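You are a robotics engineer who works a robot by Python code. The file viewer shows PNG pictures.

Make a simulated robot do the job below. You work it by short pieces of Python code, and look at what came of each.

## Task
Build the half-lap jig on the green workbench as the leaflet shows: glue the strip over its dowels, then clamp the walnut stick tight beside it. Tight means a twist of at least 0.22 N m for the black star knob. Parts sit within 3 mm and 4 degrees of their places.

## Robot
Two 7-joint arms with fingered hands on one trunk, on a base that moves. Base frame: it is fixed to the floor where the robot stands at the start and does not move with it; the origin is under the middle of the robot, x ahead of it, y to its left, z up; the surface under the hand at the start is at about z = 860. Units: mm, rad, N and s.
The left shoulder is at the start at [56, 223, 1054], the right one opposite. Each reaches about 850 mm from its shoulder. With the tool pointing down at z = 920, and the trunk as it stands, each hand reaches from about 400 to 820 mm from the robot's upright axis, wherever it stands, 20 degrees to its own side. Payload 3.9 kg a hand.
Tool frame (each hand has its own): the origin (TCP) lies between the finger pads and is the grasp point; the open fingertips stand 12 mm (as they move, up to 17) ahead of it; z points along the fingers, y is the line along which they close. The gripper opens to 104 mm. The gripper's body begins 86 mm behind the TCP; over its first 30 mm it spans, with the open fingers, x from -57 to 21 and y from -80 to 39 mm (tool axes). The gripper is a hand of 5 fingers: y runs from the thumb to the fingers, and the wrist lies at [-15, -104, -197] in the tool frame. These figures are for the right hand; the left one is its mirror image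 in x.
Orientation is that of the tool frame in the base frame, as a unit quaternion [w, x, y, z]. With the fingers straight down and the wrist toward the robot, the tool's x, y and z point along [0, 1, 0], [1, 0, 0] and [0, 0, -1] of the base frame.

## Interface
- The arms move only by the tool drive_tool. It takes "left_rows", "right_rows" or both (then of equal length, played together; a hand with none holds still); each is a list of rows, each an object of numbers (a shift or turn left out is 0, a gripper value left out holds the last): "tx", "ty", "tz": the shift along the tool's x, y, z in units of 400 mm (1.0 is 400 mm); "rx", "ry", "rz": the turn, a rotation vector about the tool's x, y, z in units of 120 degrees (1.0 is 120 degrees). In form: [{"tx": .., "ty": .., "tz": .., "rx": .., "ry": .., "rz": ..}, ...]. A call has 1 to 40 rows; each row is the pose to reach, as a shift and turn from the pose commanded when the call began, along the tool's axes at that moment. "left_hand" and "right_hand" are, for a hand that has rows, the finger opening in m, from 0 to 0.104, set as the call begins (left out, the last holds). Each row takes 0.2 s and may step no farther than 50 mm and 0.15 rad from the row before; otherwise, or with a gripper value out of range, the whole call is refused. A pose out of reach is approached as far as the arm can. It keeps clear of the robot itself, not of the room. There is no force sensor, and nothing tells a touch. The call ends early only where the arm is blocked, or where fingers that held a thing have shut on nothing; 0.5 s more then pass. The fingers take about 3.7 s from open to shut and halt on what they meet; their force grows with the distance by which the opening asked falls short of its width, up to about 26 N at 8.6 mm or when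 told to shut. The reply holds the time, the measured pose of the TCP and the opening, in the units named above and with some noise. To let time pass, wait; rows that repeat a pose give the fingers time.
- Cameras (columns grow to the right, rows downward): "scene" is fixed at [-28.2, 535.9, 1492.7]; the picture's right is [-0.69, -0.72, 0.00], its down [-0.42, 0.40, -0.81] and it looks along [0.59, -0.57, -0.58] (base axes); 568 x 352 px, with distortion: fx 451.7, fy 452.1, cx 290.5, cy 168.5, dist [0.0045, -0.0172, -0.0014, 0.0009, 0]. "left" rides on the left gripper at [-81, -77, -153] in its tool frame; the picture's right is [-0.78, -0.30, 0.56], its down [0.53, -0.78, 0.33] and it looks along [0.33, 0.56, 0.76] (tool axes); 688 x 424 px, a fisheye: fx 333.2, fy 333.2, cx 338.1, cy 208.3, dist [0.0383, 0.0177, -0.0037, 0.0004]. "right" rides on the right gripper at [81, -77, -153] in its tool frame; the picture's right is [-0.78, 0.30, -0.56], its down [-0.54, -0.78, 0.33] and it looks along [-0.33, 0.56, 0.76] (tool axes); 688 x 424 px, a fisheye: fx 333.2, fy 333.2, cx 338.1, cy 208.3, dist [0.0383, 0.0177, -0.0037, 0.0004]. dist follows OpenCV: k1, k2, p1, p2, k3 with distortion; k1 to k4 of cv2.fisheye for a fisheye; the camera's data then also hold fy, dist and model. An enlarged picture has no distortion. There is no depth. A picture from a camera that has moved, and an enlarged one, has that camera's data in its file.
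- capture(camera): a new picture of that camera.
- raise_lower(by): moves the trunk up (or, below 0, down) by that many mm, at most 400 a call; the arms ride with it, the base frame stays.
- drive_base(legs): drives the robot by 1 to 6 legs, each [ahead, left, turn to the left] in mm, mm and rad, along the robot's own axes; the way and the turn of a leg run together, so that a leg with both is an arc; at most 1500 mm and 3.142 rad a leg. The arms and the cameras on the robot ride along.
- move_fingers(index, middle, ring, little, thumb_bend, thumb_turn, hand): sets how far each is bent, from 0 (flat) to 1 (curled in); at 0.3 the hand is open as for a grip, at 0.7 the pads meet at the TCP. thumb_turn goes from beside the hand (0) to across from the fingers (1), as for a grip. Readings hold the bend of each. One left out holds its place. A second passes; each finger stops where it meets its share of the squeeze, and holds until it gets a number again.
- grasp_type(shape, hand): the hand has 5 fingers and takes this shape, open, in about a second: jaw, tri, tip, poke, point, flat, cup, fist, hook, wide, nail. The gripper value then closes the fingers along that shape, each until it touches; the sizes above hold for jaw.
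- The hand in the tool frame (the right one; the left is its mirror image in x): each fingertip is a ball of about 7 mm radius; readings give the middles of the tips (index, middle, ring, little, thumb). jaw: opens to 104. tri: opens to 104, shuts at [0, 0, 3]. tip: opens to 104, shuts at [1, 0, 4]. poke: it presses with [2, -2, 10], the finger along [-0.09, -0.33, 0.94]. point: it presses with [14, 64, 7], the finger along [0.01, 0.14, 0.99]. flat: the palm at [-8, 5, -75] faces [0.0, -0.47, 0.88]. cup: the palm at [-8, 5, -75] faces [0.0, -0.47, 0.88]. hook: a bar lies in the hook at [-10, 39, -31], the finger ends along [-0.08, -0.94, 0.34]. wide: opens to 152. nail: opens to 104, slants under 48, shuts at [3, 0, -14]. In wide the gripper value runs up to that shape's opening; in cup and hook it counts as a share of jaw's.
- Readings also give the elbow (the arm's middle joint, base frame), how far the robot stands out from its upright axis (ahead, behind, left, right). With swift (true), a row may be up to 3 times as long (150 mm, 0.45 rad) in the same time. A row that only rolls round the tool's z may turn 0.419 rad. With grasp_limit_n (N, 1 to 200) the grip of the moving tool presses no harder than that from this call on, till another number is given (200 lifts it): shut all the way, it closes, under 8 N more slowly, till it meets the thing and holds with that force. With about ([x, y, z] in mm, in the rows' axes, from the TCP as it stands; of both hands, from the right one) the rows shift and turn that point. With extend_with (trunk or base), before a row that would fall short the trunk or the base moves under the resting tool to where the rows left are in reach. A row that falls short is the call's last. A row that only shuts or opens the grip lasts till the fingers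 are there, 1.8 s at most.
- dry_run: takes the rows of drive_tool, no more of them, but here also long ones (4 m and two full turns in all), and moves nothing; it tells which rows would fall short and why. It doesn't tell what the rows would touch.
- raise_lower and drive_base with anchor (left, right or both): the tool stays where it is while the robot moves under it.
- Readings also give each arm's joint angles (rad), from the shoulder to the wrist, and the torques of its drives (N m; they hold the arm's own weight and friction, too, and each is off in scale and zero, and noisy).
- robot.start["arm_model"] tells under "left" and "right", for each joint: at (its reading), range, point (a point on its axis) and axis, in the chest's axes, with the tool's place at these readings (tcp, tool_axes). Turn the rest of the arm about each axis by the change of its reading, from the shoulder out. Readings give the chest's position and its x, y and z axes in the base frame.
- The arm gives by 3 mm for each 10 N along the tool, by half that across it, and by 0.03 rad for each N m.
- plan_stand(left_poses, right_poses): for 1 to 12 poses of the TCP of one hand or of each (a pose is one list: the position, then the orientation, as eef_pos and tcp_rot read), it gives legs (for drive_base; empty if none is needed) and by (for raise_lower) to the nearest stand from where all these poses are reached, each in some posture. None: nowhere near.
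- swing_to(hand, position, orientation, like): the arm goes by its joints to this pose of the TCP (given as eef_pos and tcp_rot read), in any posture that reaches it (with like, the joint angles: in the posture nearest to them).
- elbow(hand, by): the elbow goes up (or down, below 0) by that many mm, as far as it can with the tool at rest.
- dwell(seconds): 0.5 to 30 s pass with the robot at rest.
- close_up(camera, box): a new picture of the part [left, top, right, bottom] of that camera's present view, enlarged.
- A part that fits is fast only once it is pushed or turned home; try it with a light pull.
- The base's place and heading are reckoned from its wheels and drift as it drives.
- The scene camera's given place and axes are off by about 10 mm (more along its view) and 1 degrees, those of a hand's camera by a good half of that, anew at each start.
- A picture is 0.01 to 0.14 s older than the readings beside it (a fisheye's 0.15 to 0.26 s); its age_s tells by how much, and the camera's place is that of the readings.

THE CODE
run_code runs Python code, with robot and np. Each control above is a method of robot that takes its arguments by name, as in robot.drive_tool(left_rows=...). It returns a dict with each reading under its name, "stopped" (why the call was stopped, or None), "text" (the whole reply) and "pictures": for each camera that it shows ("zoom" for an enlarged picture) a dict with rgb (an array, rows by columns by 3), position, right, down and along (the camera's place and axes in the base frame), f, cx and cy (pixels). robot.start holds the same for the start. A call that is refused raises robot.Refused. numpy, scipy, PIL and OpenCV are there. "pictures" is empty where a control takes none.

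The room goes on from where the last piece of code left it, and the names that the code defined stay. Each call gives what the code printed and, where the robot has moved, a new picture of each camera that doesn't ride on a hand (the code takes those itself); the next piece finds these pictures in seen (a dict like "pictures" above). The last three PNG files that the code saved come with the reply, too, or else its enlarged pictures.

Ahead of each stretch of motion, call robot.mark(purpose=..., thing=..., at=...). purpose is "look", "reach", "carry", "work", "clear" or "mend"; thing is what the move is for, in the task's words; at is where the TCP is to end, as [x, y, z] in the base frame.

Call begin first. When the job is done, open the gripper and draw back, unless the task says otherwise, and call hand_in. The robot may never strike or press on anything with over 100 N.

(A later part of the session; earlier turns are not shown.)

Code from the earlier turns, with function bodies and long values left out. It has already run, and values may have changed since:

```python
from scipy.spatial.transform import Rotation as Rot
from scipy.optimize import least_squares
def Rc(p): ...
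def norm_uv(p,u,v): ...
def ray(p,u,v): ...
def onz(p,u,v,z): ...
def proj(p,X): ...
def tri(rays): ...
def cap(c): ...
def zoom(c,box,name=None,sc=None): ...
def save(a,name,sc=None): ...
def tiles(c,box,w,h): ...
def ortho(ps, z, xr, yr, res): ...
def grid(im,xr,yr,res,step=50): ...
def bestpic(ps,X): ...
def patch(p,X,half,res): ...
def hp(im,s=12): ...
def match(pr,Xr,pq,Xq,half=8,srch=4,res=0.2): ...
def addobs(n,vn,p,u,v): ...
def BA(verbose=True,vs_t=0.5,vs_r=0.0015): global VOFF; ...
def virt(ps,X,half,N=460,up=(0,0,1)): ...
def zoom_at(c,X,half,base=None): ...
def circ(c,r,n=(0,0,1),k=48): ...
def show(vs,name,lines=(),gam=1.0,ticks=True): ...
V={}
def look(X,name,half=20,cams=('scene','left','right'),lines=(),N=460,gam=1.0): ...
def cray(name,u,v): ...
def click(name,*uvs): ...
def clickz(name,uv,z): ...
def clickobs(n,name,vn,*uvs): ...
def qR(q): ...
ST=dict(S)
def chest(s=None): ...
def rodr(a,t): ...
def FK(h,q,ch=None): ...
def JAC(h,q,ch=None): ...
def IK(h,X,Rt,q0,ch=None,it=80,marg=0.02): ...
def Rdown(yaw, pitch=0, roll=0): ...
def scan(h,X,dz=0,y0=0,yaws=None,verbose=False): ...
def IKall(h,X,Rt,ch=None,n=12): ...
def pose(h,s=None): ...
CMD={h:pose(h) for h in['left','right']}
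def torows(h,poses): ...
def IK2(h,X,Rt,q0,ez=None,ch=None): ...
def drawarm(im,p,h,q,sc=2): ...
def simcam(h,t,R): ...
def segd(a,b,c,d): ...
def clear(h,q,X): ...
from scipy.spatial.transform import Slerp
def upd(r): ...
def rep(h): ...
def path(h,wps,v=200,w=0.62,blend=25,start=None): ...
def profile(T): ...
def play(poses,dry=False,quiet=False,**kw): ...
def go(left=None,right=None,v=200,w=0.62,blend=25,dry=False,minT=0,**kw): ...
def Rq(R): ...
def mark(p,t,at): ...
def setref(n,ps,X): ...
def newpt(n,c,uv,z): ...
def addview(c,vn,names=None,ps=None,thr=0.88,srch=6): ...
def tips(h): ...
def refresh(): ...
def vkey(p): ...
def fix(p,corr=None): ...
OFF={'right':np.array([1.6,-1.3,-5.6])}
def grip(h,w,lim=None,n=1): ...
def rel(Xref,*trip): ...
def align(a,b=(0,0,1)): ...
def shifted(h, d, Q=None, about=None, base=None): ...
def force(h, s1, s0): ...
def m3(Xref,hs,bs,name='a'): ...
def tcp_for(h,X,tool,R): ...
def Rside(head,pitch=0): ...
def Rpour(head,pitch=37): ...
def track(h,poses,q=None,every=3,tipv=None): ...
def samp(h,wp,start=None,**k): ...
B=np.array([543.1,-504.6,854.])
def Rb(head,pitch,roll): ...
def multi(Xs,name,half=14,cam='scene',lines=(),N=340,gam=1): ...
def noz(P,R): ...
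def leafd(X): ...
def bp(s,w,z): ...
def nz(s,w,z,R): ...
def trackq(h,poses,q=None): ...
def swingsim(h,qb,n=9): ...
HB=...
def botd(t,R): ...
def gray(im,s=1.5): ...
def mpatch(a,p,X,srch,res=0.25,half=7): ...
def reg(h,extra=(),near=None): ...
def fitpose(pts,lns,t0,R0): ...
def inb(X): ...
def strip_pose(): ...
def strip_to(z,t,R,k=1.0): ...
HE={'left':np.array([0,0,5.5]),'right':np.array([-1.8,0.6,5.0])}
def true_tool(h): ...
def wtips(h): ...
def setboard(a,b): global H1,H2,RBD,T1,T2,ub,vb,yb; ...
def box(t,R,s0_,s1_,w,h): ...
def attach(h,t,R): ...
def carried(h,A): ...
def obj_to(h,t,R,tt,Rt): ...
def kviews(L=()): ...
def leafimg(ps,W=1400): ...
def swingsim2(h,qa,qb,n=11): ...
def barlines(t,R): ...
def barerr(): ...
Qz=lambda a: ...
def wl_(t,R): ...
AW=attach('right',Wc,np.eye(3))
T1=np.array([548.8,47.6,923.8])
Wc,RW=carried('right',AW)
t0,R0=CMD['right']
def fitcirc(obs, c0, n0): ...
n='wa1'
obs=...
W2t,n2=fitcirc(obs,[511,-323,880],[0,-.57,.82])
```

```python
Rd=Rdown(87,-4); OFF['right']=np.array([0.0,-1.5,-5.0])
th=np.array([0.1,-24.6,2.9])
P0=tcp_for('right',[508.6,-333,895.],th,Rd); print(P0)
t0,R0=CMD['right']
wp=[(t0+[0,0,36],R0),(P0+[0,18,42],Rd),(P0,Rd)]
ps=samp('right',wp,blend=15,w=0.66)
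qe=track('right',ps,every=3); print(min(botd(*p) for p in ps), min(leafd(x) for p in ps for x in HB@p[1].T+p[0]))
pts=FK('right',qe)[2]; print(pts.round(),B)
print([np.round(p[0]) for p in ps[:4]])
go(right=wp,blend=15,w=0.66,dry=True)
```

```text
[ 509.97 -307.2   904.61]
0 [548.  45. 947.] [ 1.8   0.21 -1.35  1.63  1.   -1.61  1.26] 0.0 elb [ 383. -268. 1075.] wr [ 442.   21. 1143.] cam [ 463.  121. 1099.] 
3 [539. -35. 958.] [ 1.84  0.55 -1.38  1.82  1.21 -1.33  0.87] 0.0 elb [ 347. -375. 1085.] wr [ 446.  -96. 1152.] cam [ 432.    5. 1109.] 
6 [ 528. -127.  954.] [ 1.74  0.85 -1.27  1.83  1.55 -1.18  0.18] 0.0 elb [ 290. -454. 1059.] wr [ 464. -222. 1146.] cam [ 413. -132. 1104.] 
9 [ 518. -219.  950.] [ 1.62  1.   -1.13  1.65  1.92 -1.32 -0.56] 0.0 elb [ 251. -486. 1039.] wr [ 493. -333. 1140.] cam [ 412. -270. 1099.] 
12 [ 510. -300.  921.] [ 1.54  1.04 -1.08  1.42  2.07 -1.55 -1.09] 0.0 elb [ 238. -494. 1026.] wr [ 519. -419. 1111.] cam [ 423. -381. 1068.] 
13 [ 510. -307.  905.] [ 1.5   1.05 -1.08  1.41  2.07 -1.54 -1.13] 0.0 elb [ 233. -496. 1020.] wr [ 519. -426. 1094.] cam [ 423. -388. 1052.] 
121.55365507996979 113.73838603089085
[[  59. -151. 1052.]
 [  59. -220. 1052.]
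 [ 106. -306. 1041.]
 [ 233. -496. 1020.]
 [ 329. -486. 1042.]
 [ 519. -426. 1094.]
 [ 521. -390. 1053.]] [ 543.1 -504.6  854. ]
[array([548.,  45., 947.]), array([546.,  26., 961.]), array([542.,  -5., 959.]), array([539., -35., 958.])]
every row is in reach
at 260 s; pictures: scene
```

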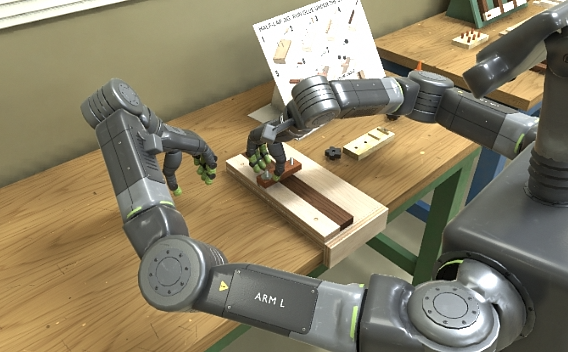

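```python
mark('reach','washer',P0)
go(right=wp,blend=15,w=0.66,right_hand=0.030)
reg('right'); W=wtips('right'); print(W); print(ST['right_fingertips'])
look(W2t+[0,8,4],'w',36,('scene','right'),lines=[circ(W2t,12,n2)]+[x for x in W],N=700)
```

```text
t=263.7 right [ 510.4 -307.4  905.1] err [ 0.43 -0.2   0.49] [ 0.02  0.22 -0.09] open 29.1 q [ 1.38  1.01 -0.89  1.42  1.98 -1.61 -1.08] elbow [237.3, -493.2, 1002.6]
right marks 32 good 31 med 0.11 [ 0.   -0.12  0.07] [-2.57  2.63 -4.09] span [ 371. -435.] [833.  55.]
[[ 504.64 -289.28  897.42]
 [ 521.82 -290.13  897.62]
 [ 539.46 -290.13  901.18]
 [ 553.92 -289.04  913.15]
 [ 508.18 -334.8   896.75]]
[[6.2, 21.8, 4.5], [-11.0, 21.9, 4.2], [-28.6, 23.1, 0.6], [-42.9, 25.8, -11.3], [0.2, -23.4, 2.0]]
at 264 s; pictures: scene, w.png
```

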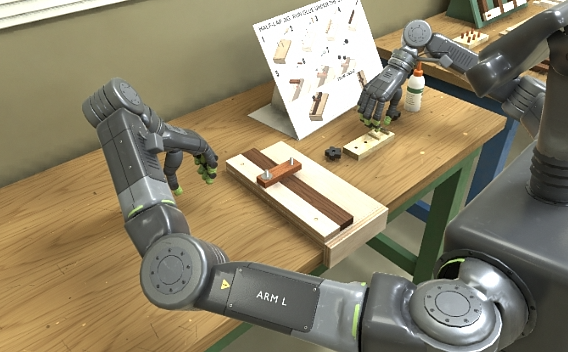

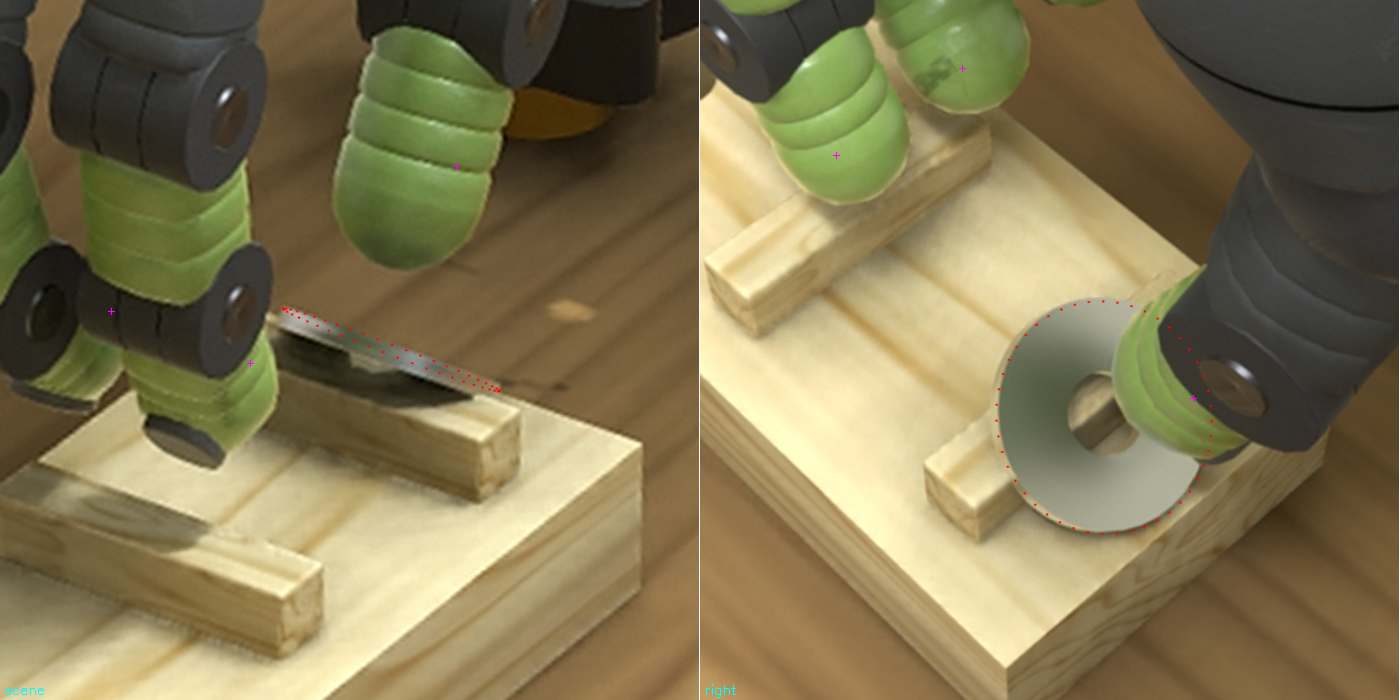

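```python
print(click('w',(408,195),(1190,383)))
reg('right'); W=wtips('right'); print(W[4]); p=cap('right'); print({k:v for k,v in (p['raw'] if 'raw' in p else p).items() if k!='rgb'}); print(HE)
def rtips(h):
    t,R=pose(h); return np.array(ST[h+'_fingertips'])@R.T+t+OFF[h]
OFF['right']=np.array([1.7,-0.8,-5.3]); print(rtips('right')[4])
look(W2t+[0,8,4],'w',36,('scene','left','right'),lines=[circ(W2t,12,n2)]+[x for x in rtips('right')],N=600)
```

```text
(array([ 511.7 , -331.88,  893.26]), [0.5500851296596528, 0.5500851296598462])
right marks 32 good 30 med 0.10 [ 0.01 -0.13  0.08] [-2.54  2.67 -4.12] span [ 371. -435.] [833.  55.]
[ 508.18 -334.83  896.76]
{'position': array([ 426.6, -387.8, 1051.6]), 'right': array([0.79, 0.22, 0.57]), 'down': array([ 0.49, -0.78, -0.39]), 'along': array([ 0.36,  0.59, -0.72])}
{'left': array([0. , 0. , 5.5]), 'right': array([-1.8,  0.6,  5. ])}
[ 510.64 -331.36  896.17]
at 264 s; pictures: w.png
```

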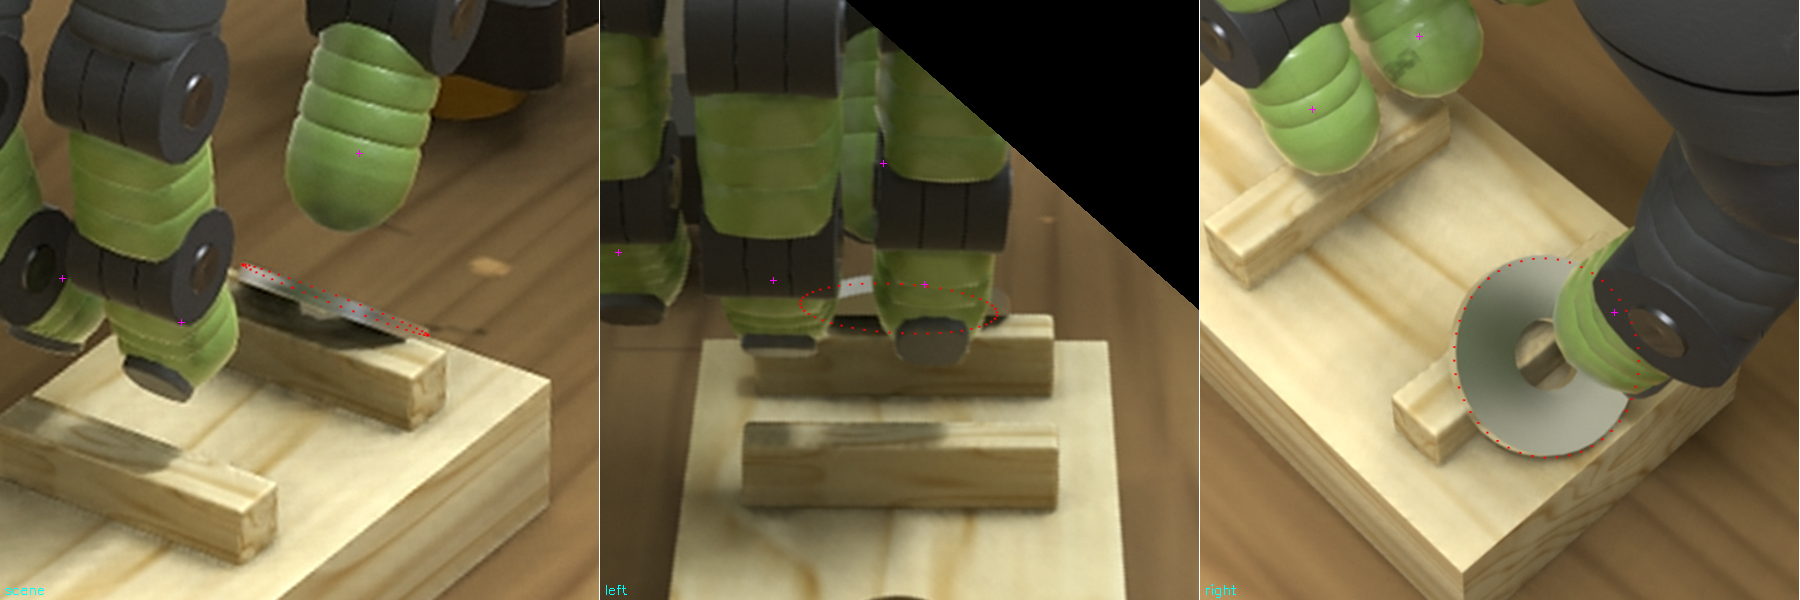

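```python
import time
go(right=[shifted('right',[-1.2,1.2,-7.2])],v=25)
time.sleep(0.3)
reg('right'); reg('left'); W=wtips('right'); print(W[4],rtips('right')[4])
look(W2t+[0,4,4],'w',28,('scene','right'),lines=[circ(W2t,12,n2)]+[x for x in W],N=700)
```

```text
t=264.6 right [ 510.2 -305.8  897.7] err [1.43 0.2  0.29] [ 0.02  0.22 -0.09] open 29.1 q [ 1.37  1.01 -0.89  1.43  1.98 -1.59 -1.09] elbow [237.9, -492.3, 998.2]
right marks 35 good 34 med 0.09 [ 0.02 -0.09  0.08] [-1.13  2.74 -2.1 ] span [ 371. -471.] [833. 218.]
left marks 40 good 36 med 0.14 [-0.04  0.07 -0.01] [-1.35  0.49  0.72] span [ 396. -251.] [884. 410.]
[ 509.93 -331.75  888.74] [ 510.44 -329.76  888.77]
at 265 s; pictures: scene, w.png
```

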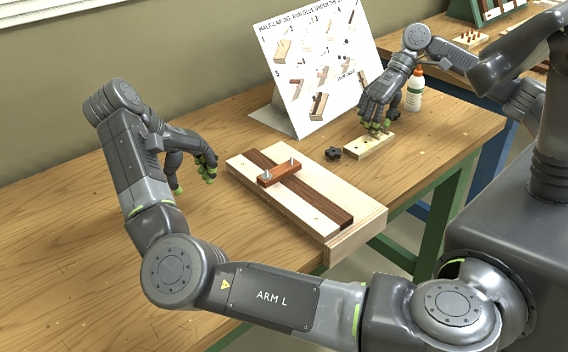

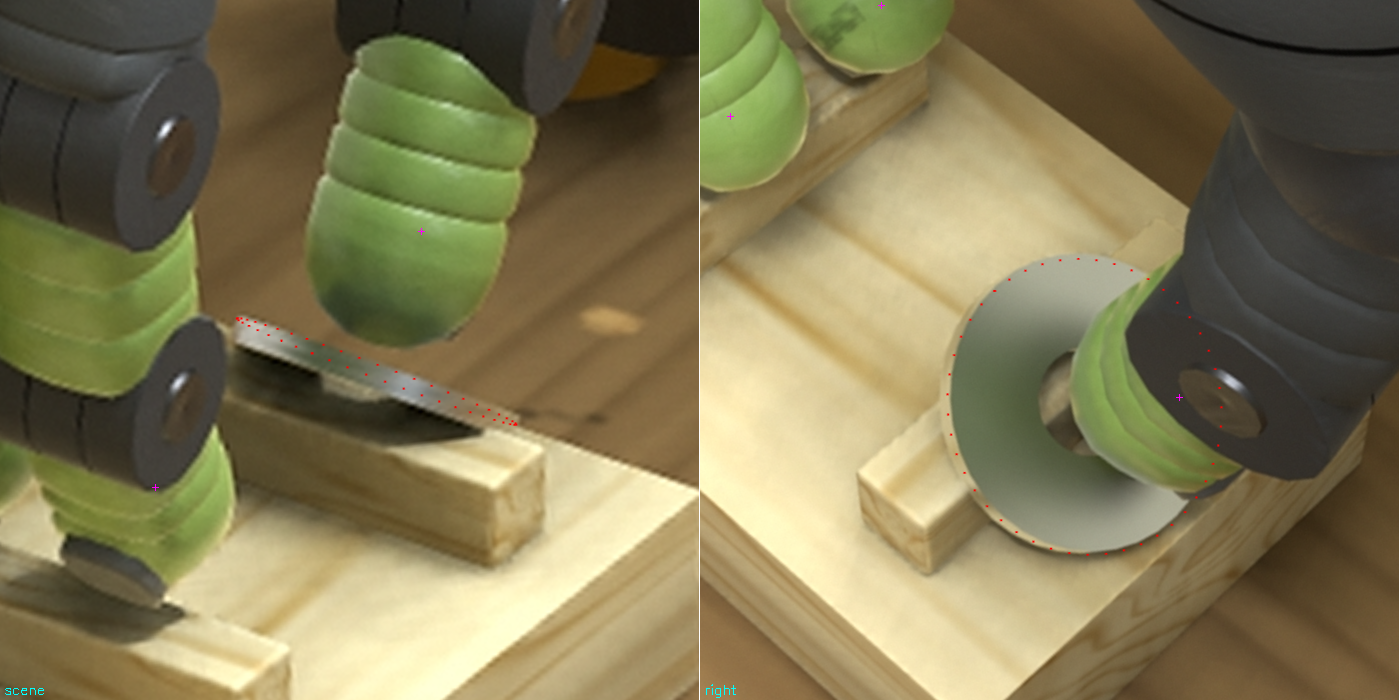

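```python
Tb,e=click('w',(402,252),(1168,385)); print(Tb,e); ATH=attach('right',Tb,np.eye(3))
t0,R0=CMD['right']; s0=dict(ST)
mark('work','washer',t0+[0,12,0])
play({'right':[(t0+[x,y,z],R0) for x,y,z in((-0.8,2,-0.5),(-0.9,4.5,-0.6),(-0.8,7,-0.6),(-0.7,9,-0.6))]})
time.sleep(0.3)
reg('right'); W=wtips('right'); print(W[4],rtips('right')[4],carried('right',ATH)[0],force('right',ST,s0))
W2L=np.array([509.2,-317.7,881.8])
look(W2t+[0,4,4],'w',28,('scene','right'),lines=[circ(W2L,12)]+[x for x in W],N=700)
```

```text
[ 510.77 -329.98  887.5 ] [0.10772190230173602, 0.10772190230180674]
t=265.9 right [ 508.6 -297.8  897.9] err [ 0.53 -0.8   1.09] [-0.09  0.34 -0.2 ] open 28.8 q [ 1.36  1.   -0.89  1.45  1.97 -1.58 -1.06] elbow [237.8, -490.0, 995.2]
right marks 32 good 30 med 0.08 [-0.01 -0.07  0.08] [-2.64  1.78 -2.7 ] span [ 371. -471.] [833. 218.]
[ 507.03 -326.27  887.18] [ 509.33 -324.28  887.24] [ 510.29 -322.82  886.92] [ 0.03 -1.95  0.69]
at 266 s; pictures: scene, w.png
```

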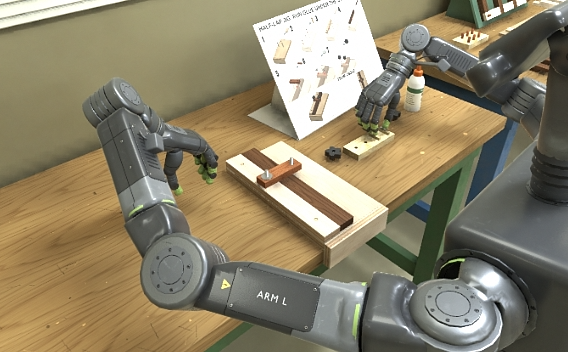

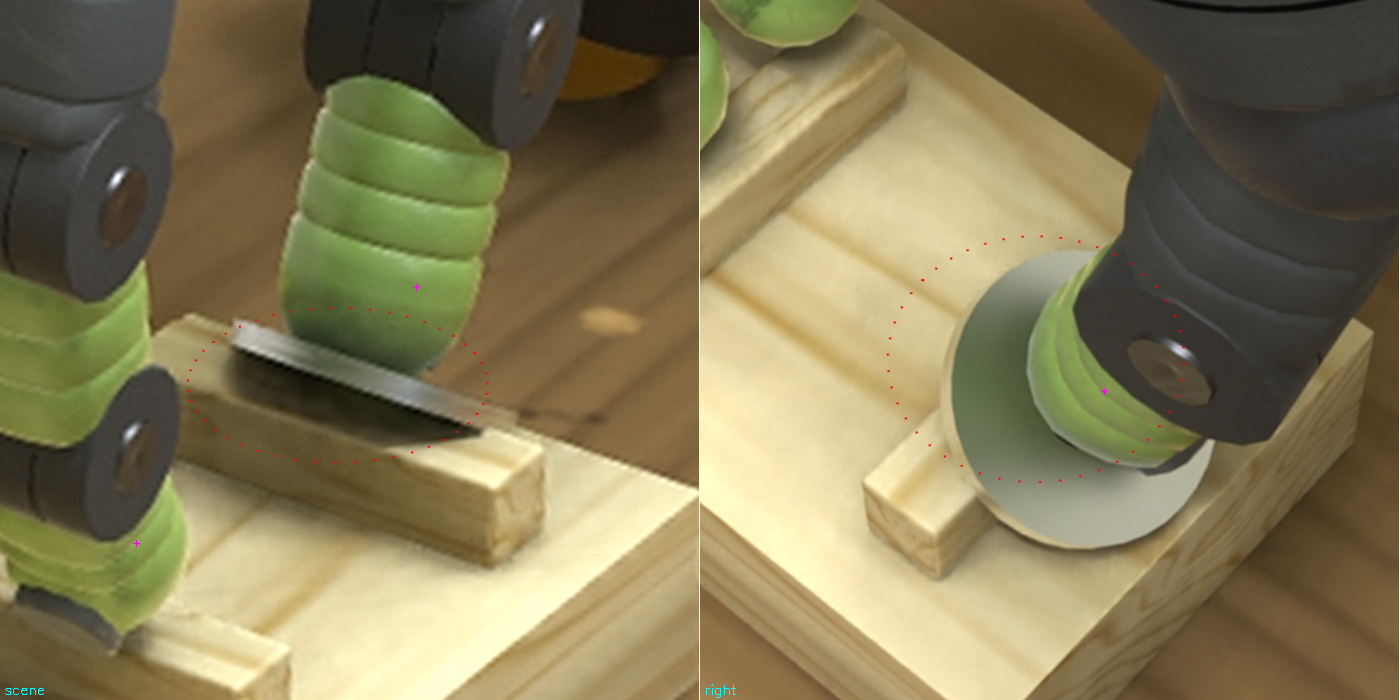

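```python
t0,R0=CMD['right']
play({'right':[(t0+[x,y,z],R0) for x,y,z in((0,1.7,0.5),(0,3.4,0.9),(0,5,1.1))]})
time.sleep(0.3)
reg('right'); W=wtips('right'); print(W[4],rtips('right')[4],carried('right',ATH)[0],force('right',ST,s0),ST['right_fingertips'])
look(W2t+[0,4,4],'w',28,('scene','right'),lines=[circ(W2L,12)]+[x for x in W],N=700)
```

```text
t=267.0 right [ 508.7 -294.2  899.8] err [ 0.63 -2.2   1.89] [-0.32  0.24 -0.2 ] open 30.4 q [ 1.37  1.   -0.89  1.46  1.97 -1.58 -1.05] elbow [239.9, -491.7, 997.9]
right too few marks 0
[ 511.18 -319.01  890.09] [ 511.05 -320.63  889.75] [ 511.05 -310.15  888.31] [ 0.49 -5.21  2.85] [[6.2, 21.8, 4.5], [-11.0, 21.9, 4.2], [-28.6, 23.1, 0.6], [-42.9, 25.8, -11.3], [-2.1, -25.8, 3.1]]
at 268 s; pictures: scene, w.png
```

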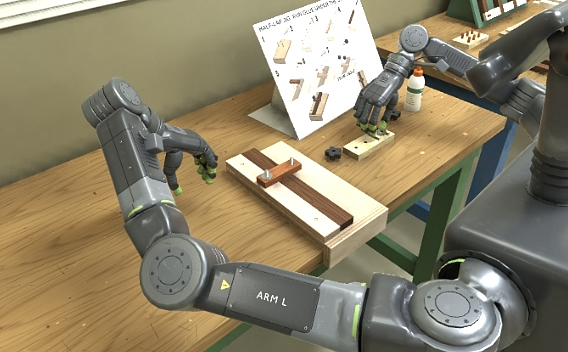

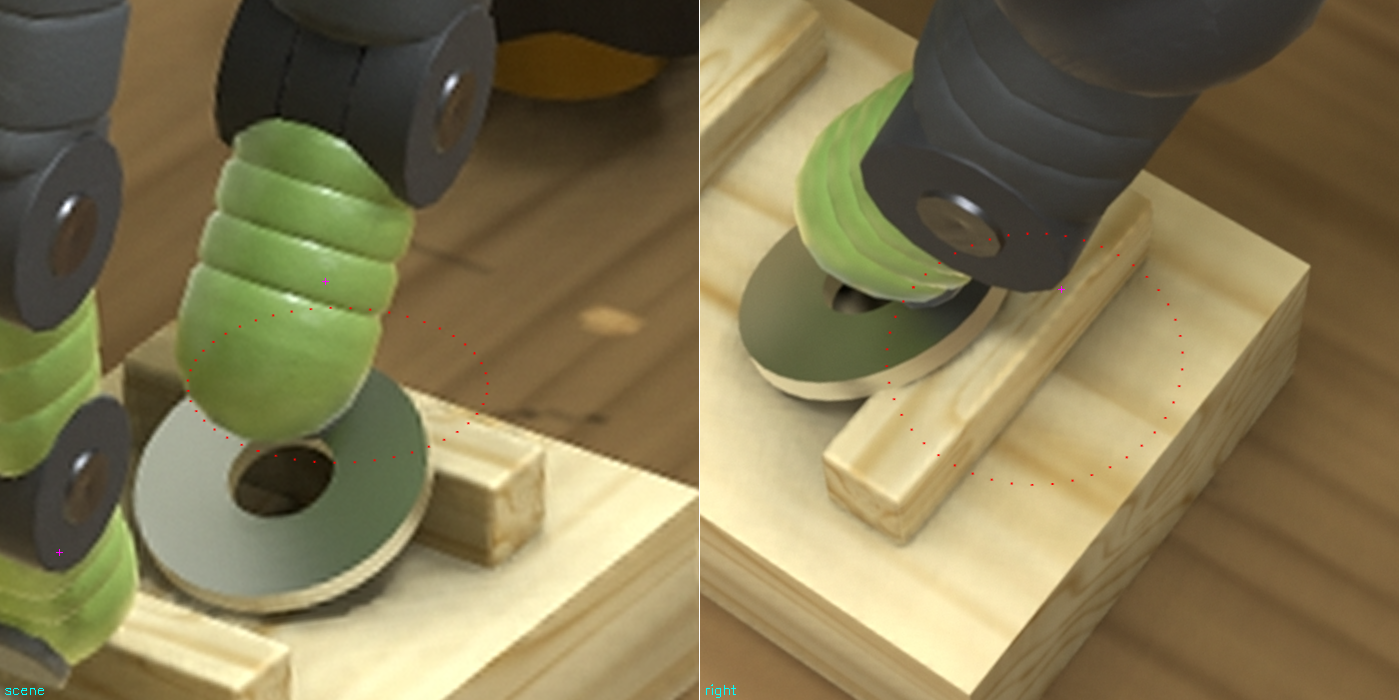

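```python
r=robot.capture(camera='right'); print([k for k in r.keys()]); print(r['text'][:1500])
reg('right'); reg('left')
look([509,-304,878],'w',28,N=620)
```

```text
['stopped', 'text', 'taken', 'pictures']
taken
right marks 32 good 28 med 0.11 [-0.03 -0.2  -0.06] [-1.36  4.13 -2.57] span [ 371. -471.] [833. 218.]
left marks 40 good 36 med 0.14 [0.07 0.22 0.05] [-1.2   0.69  1.6 ] span [ 396. -251.] [884. 410.]
at 268 s; pictures: w.png
```

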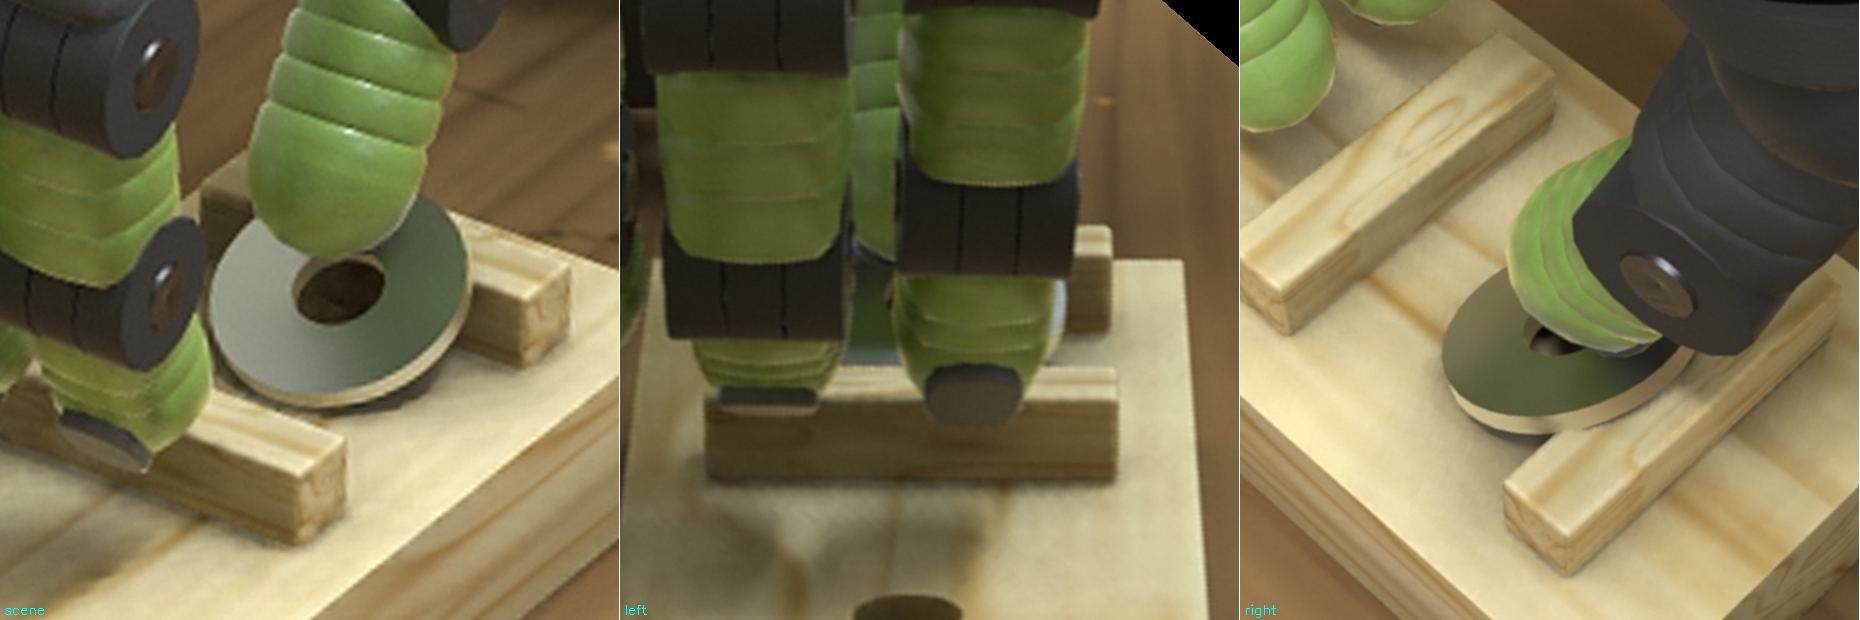

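```python
n='w'
obs=[(n,uv,12,0) for uv in[(209,305),(230,365),(310,394),(400,370),(455,315),(469,265),(450,215),(235,230),(1442,355),(1470,402),(1540,417),(1620,392),(1675,352),(1470,295)]]+[(n,(339,289),0.01,0)]
W2t,n2=fitcirc(obs,[508,-305,878],[0,.4,.9]); print(W2t,n2,np.degrees(np.arccos(n2[2])))
show(V['w'],'w',[circ(W2t,12,n2),circ(W2t,4.3,n2),circ(W2t-2*n2,12,n2)])
print(list(V.keys()))
```

```text
[0.12 0.27 0.07 0.09 0.16 0.28 0.2  0.33 0.2  0.47 0.11 0.08 0.19 0.28 0.4 ]
[ 507.97 -306.87  879.47] [0.01 0.43 0.91] 25.160754181851345
['a', 'b', 'c', 'bar', 'wa1', 'kn1', 't1', 't2', 'ft', 'w', 'w2']
at 268 s; pictures: w.png
```

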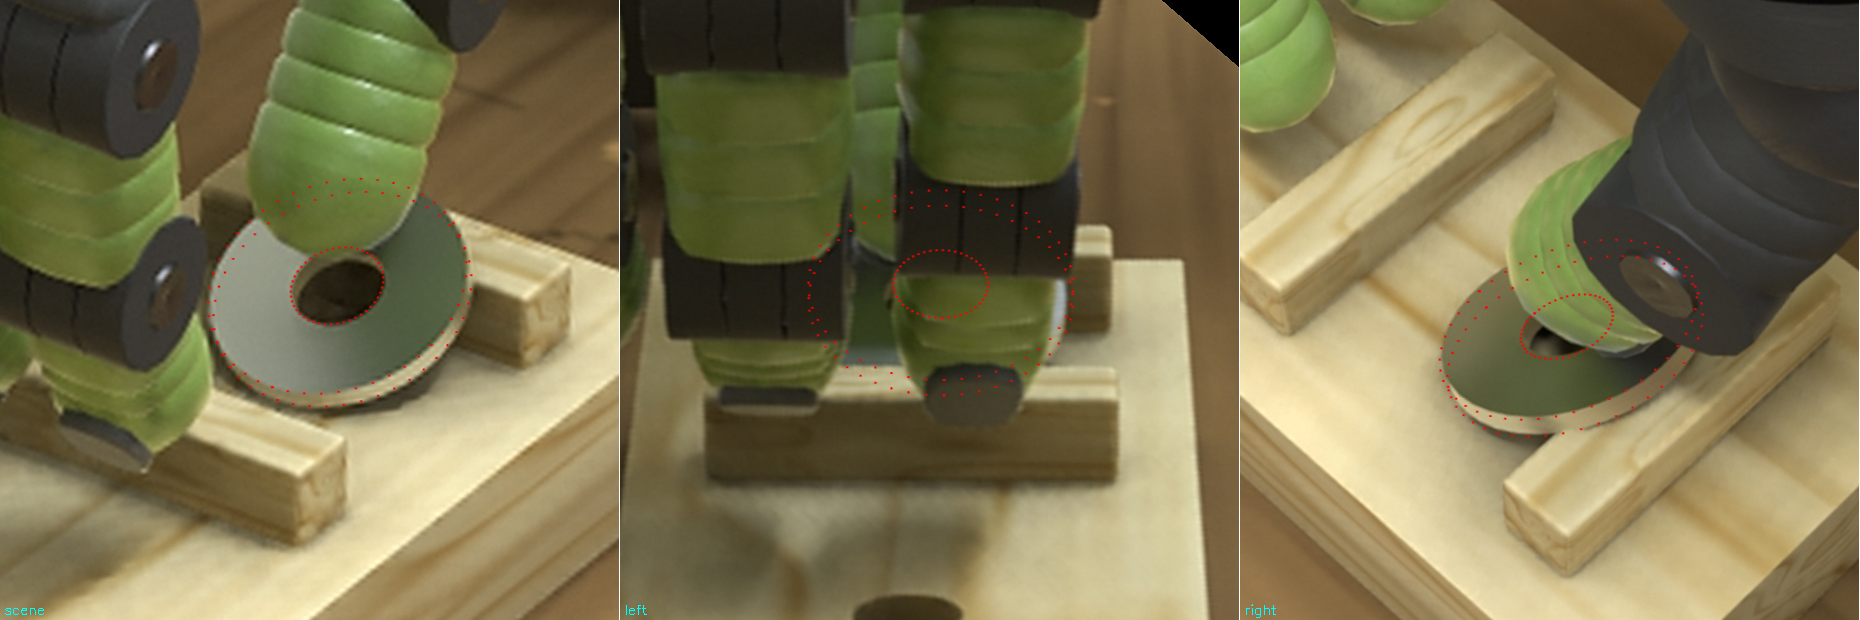

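```python
n2=np.array([0.021,0.435,0.9]); n2/=np.linalg.norm(n2); W2t=np.array([508.3,-307.0,879.0]); C2=W2t-n2
RH=Qz(-2.8); rib2=np.array([509.6,-317.65,875.75]); rib1=rib2+RH@[0,35.8,0]
def dbox(p,c,hs):
    q=np.abs((p-c)@RH)-hs; return np.linalg.norm(np.maximum(q,0))+min(q.max(),0)
def clr(p,r): return min(dbox(p,rib2,[18,4,4.05]),dbox(p,rib1,[18,4,4.05]))-r, p[2]-871.7-r
RAD=[7,7,7,6.5,7.7]
cl=np.array([[6.5,15,4.1],[-11.3,11.5,3.0],[-28.1,8.2,-1.2],[-42.9,9.9,-12.3],[-0.5,-18.2,2.3]])
op=np.array([[6.2,21.8,4.5],[-11,21.9,4.2],[-28.6,23.1,0.6],[-42.9,25.8,-11.3],[0.2,-23.4,2.0]])
for yaw in(-3,-10,-16,-22):
  for dro in (0,4):
    R=align(np.array([0,0,1.]),n2)@Rdown(yaw,-2,dro); t=C2+2.2*n2-R@[1.0,-0.5,3.3]
    print(yaw,dro,'oop',((cl@R.T+t-C2)@n2)[[0,1,4]].round(1),'closed',[np.round(clr(p,r),1).tolist() for p,r in zip((cl@R.T+t)[[0,1,4]],[7,7,7.7])],'open',[np.round(clr(p,r),1).tolist() for p,r in zip((op@R.T+t)[[0,1,4]],[7,7,7.7])])
```

```text
-3 0 oop [1.9 2.9 2.6] closed [[4.9, -1.2], [-0.7, 7.4], [-1.4, 1.6]] open [[4.8, -1.2], [-1.0, 6.5], [1.8, 1.4]]
-3 4 oop [2.3 2.1 2.5] closed [[5.1, -0.9], [-1.5, 6.6], [-1.5, 1.6]] open [[5.0, -0.9], [-1.7, 5.8], [1.8, 1.4]]
-10 0 oop [1.9 2.9 2.6] closed [[3.1, -0.4], [-0.1, 8.0], [0.4, 0.7]] open [[2.5, -0.0], [-0.3, 7.7], [3.7, 0.2]]
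-10 4 oop [2.3 2.1 2.5] closed [[3.4, -0.0], [-0.9, 7.2], [0.3, 0.6]] open [[2.7, 0.3], [-1.1, 6.9], [3.6, 0.2]]
-16 0 oop [1.9 2.9 2.6] closed [[1.6, 0.4], [0.3, 8.4], [2.0, -0.1]] open [[0.6, 1.0], [0.5, 8.6], [5.3, -0.8]]
-16 4 oop [2.3 2.1 2.5] closed [[1.8, 0.7], [-0.4, 7.7], [1.9, -0.2]] open [[0.8, 1.3], [-0.3, 7.8], [5.2, -0.8]]
-22 0 oop [1.9 2.9 2.6] closed [[0.1, 1.1], [0.7, 8.8], [3.6, -0.9]] open [[-1.3, 2.1], [1.5, 9.4], [6.9, -1.8]]
-22 4 oop [2.3 2.1 2.5] closed [[0.3, 1.4], [-0.1, 8.0], [3.5, -1.0]] open [[-1.1, 2.4], [0.8, 8.6], [6.8, -1.8]]
at 268 s; pictures: none, as the robot has not moved
```

```python
Rp=Rot.from_rotvec(0.5*Rot.from_matrix(align(np.array([0,0,1.]),n2)).as_rotvec()).as_matrix()@Rdown(-3,-1)
OFF['right']=np.array([1.0,-1.0,-5.5]); TP=np.array([1,0,3.5])
PC=np.array([508.0,-305.9,880.0])
Gp=tcp_for('right',PC,TP,Rp); print(Gp)
t0,R0=CMD['right']
mark('mend','washer',Gp)
Rm=Slerp([0,1],Rot.from_matrix([R0,Rp]))(0.2).as_matrix()
track('right',samp('right',[(t0+[0,-3,28],Rm),(Gp+[0,2,15],Rp)]),every=4)
go(right=[(t0+[0,0,10],R0),(t0+[0,-3,30],Rm)],blend=6)
upd(robot.grasp_type(shape='tip',hand='right'))
go(right=[(Gp+[0,2,17],Rp)],right_hand=0.034,grasp_limit_n=10)
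print(ST['right_fingertips'])
reg('right'); reg('left'); print(wtips('right')[[0,4]],rtips('right')[[0,4]])
look(C2+[0,0,8],'w',40,lines=[circ(W2t,12,n2)]+[x for x in rtips('right')],N=620)
```

```text
[ 506.93 -305.09  889.13]
0 [ 508. -293.  904.] [ 1.37  1.03 -0.91  1.5   1.96 -1.52 -0.99] 0.0 elb [ 233. -496. 1001.] wr [ 508. -410. 1094.] cam [ 415. -366. 1052.] 
4 [ 508. -297.  922.] [ 1.42  1.18 -0.96  1.78  1.73 -1.28 -0.43] 0.0 elb [ 196. -519. 1021.] wr [ 449. -385. 1119.] cam [ 388. -308. 1068.] 
8 [ 507. -300.  913.] [ 1.47  1.22 -1.06  2.    1.31 -1.26  0.24] 0.0 elb [ 187. -524. 1029.] wr [ 410. -336. 1112.] cam [ 394. -243. 1054.] 
12 [ 507. -303.  905.] [ 1.57  1.12 -1.22  2.1   0.97 -1.53  0.84] 0.0 elb [ 218. -509. 1035.] wr [ 400. -275. 1099.] cam [ 430. -190. 1036.] 
13 [ 507. -303.  904.] [ 1.61  1.1  -1.27  2.1   0.95 -1.57  0.91] 0.0 elb [ 223. -507. 1039.] wr [ 401. -268. 1098.] cam [ 435. -185. 1033.] 
t=269.3 right [ 508.5 -294.8  928. ] err [0.43 0.2  0.09] [-0.05 -0.06  0.05] open 28.1 q [ 1.41  1.1  -0.9   1.65  1.86 -1.41 -0.7 ] elbow [214.0, -511.0, 1013.0]
t=273.2 right [ 507.3 -302.5  905.5] err [ 0.37  0.59 -0.63] [ 0.26 -0.1   0.05] open 33.8 q [ 1.47  1.07 -1.07  2.11  0.92 -1.65  0.85] elbow [225.6, -500.2, 1014.7]
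[[0.0, 22.2, 4.0], [-9.1, -3.6, -47.6], [-25.1, -7.1, -55.2], [-35.1, -7.3, -61.4], [0.3, -24.7, 3.5]]
right marks 35 good 28 med 0.12 [ 0.1  -0.    0.28] [-2.7  -4.12  0.44] span [ 381. -543.] [ 650. -101.]
left marks 38 good 34 med 0.16 [0.   0.11 0.03] [-1.55  0.93  0.9 ] span [ 396. -250.] [884. 410.]
[[ 533.17 -303.26  896.2 ]
 [ 486.35 -300.53  895.54]] [[ 530.5  -305.44  896.53]
 [ 483.68 -302.8   896.04]]
at 273 s; pictures: scene, w.png
```

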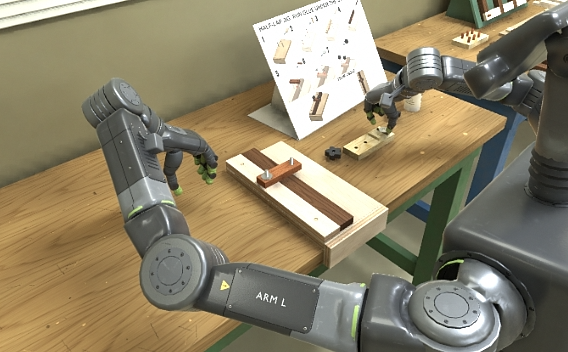

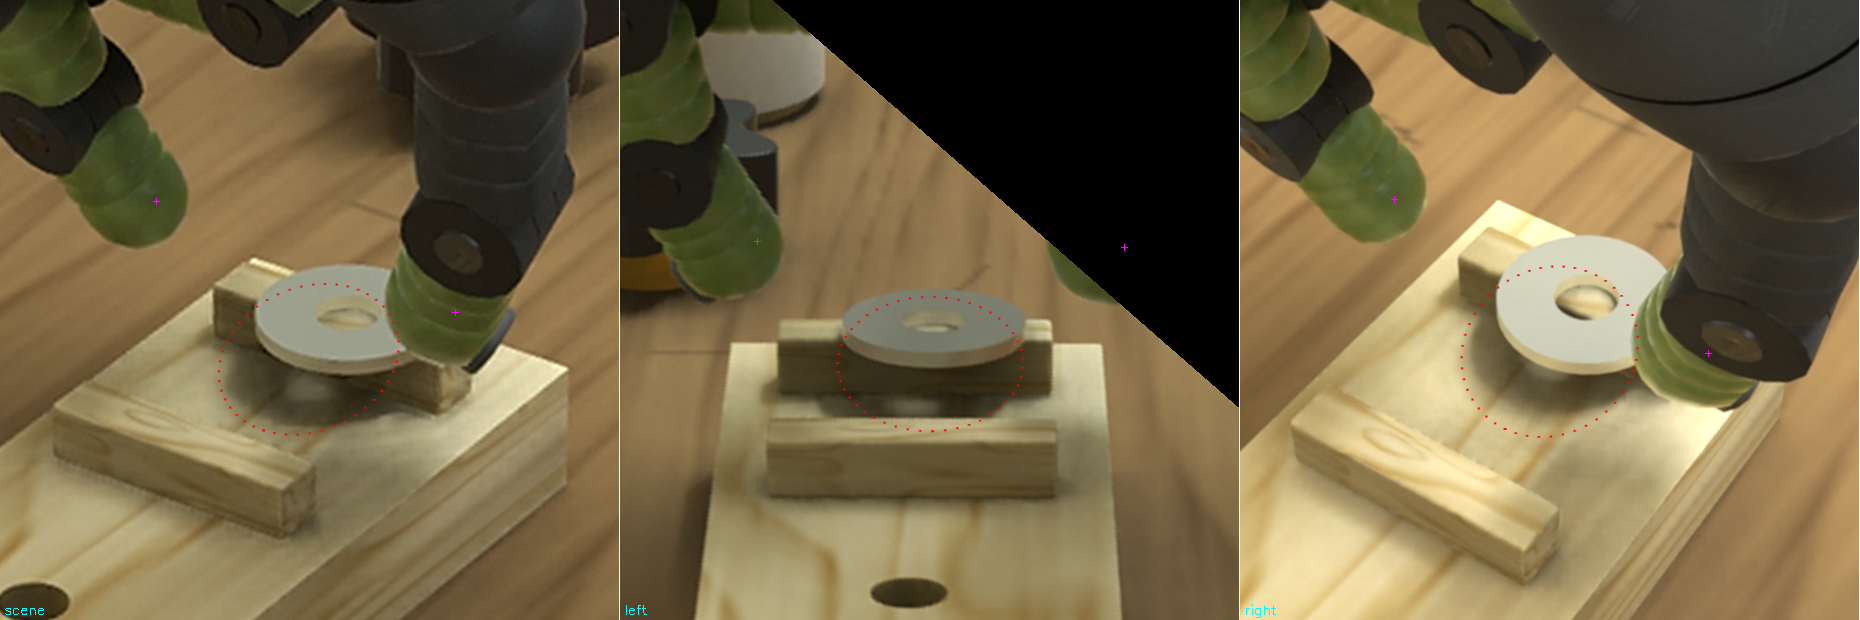

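```python
W2t,e=click('w',(346,313),(933,320),(1586,297)); print(W2t,e,(W2t-rib2)@RH)
print(click('w',(135,196),(732,250),(1372,188)))
look(W2t,'w',20,lines=[circ(W2t,12),circ(W2t,4.3)],N=500)
```

```text
[ 507.66 -315.49  881.77] [0.12907737611210185, 0.029089183698208138, 0.11502771217722152] [-2.04  2.07  6.02]
(array([ 534.1 , -305.89,  895.7 ]), [0.15700825500848203, 0.6912587261320118, 0.5577879368729106])
at 273 s; pictures: w.png
```

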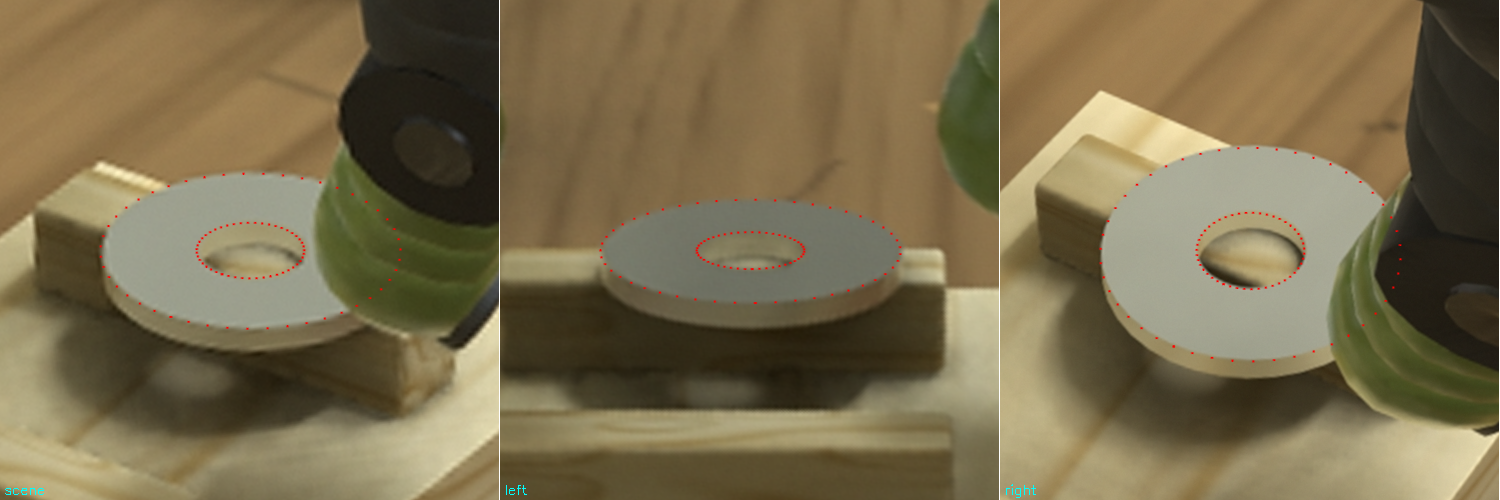

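```python
W2=W2t-[0,0,1]; Rw2=Rdown(82,-1); WT=np.array([-2.2,2.8,3.6]); OFF['right']=np.array([1.3,-1.0,-5.3])
Gw=tcp_for('right',W2,WT,Rw2); print(Gw)
mark('reach','washer',Gw)
upd(robot.grasp_type(shape='jaw',hand='right'))
go(right=[(Gw+[0,0,13],Rw2)],right_hand=0.031,grasp_limit_n=10,w=0.56)
print(ST['right_fingertips'])
reg('right'); reg('left'); print((wtips('right')-W2)[[0,1,4]],(rtips('right')-W2)[[0,1,4]])
look(W2+[0,0,5],'w',36,lines=[circ(W2t,12)]+[x for x in rtips('right')],N=620)
```

```text
[ 503.79 -317.02  889.63]
t=277.9 right [ 503.9 -317.6  903.4] err [ 0.11 -0.58  0.77] [ 0.03 -0.05 -0.15] open 30.5 q [ 1.41  1.07 -0.94  1.49  1.96 -1.54 -1.  ] elbow [223.6, -499.8, 1009.7]
[[5.4, 23.1, 4.2], [-11.5, 22.5, 3.7], [-26.7, 23.5, 0.9], [-42.7, 25.3, -11.9], [-0.7, -24.5, 3.3]]
right marks 35 good 34 med 0.10 [-0.02  0.09  0.07] [-1.43  0.62 -1.62] span [ 371. -526.] [833.  55.]
left marks 40 good 35 med 0.14 [-0.    0.08  0.07] [-2.36  0.55  0.44] span [ 396. -251.] [884. 410.]
[[ -5.21  20.39  14.2 ]
 [ 11.43  17.37  14.71]
 [ -6.   -27.6   14.2 ]] [[ -4.52  20.59  13.54]
 [ 12.12  17.59  14.04]
 [ -5.23 -27.4   13.58]]
at 278 s; pictures: scene, w.png
```

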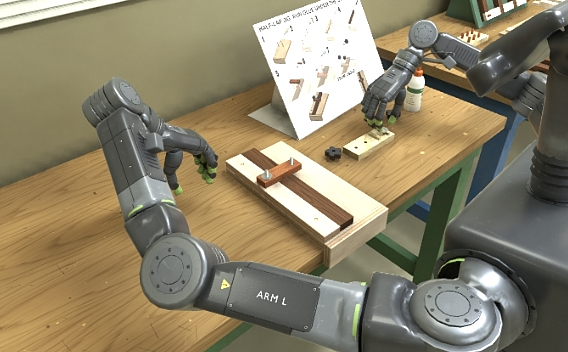

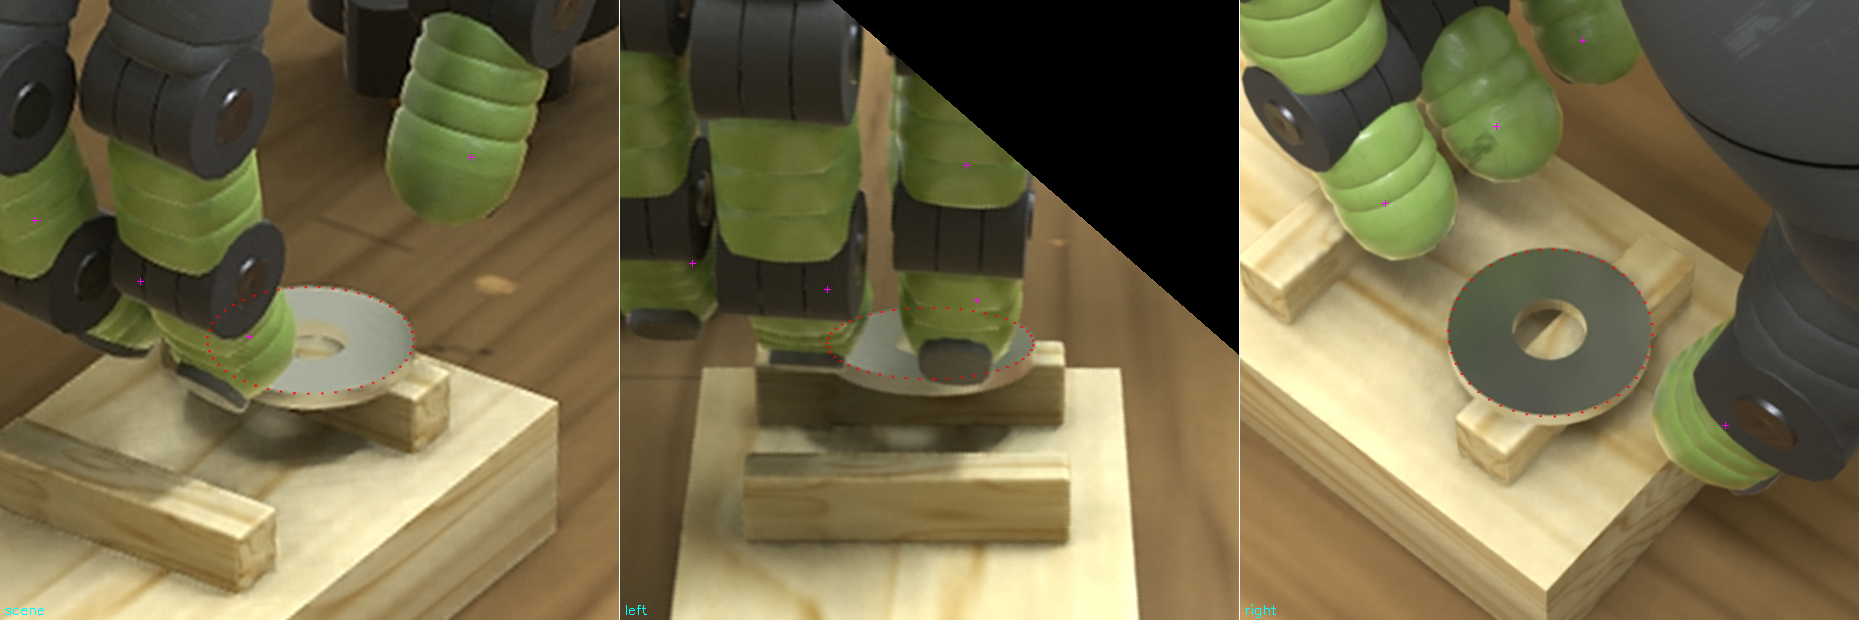

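```python
t0,R0=CMD['right']
go(right=[(t0+[-1.5,1.2,-3],R0),(t0+[-1.5,1.2,-12.6],R0)],v=22,blend=2)
reg('right'); reg('left'); print((wtips('right')-W2)[[0,1,4]],(rtips('right')-W2)[[0,1,4]])
look(W2+[0,0,2],'w',32,lines=[circ(W2t,12)]+[x for x in rtips('right')],N=620)
```

```text
t=278.8 right [ 501.9 -315.6  890.5] err [-0.39  0.22  0.47] [ 0.04  0.07 -0.15] open 30.5 q [ 1.38  1.08 -0.95  1.51  1.95 -1.52 -1.01] elbow [217.8, -504.3, 1004.1]
right marks 36 good 32 med 0.08 [ 0.11 -0.09  0.07] [ 0.75  1.14 -2.75] span [ 371. -498.] [833.  55.]
left marks 40 good 36 med 0.14 [0.   0.11 0.05] [-1.53  0.6   0.82] span [ 396. -251.] [884. 410.]
[[ -6.45  22.05   2.96]
 [ 10.2   19.06   3.39]
 [ -7.12 -25.94   2.94]] [[ -6.53  22.59   0.65]
 [ 10.11  19.59   1.12]
 [ -7.24 -25.4    0.69]]
at 279 s; pictures: scene, w.png
```

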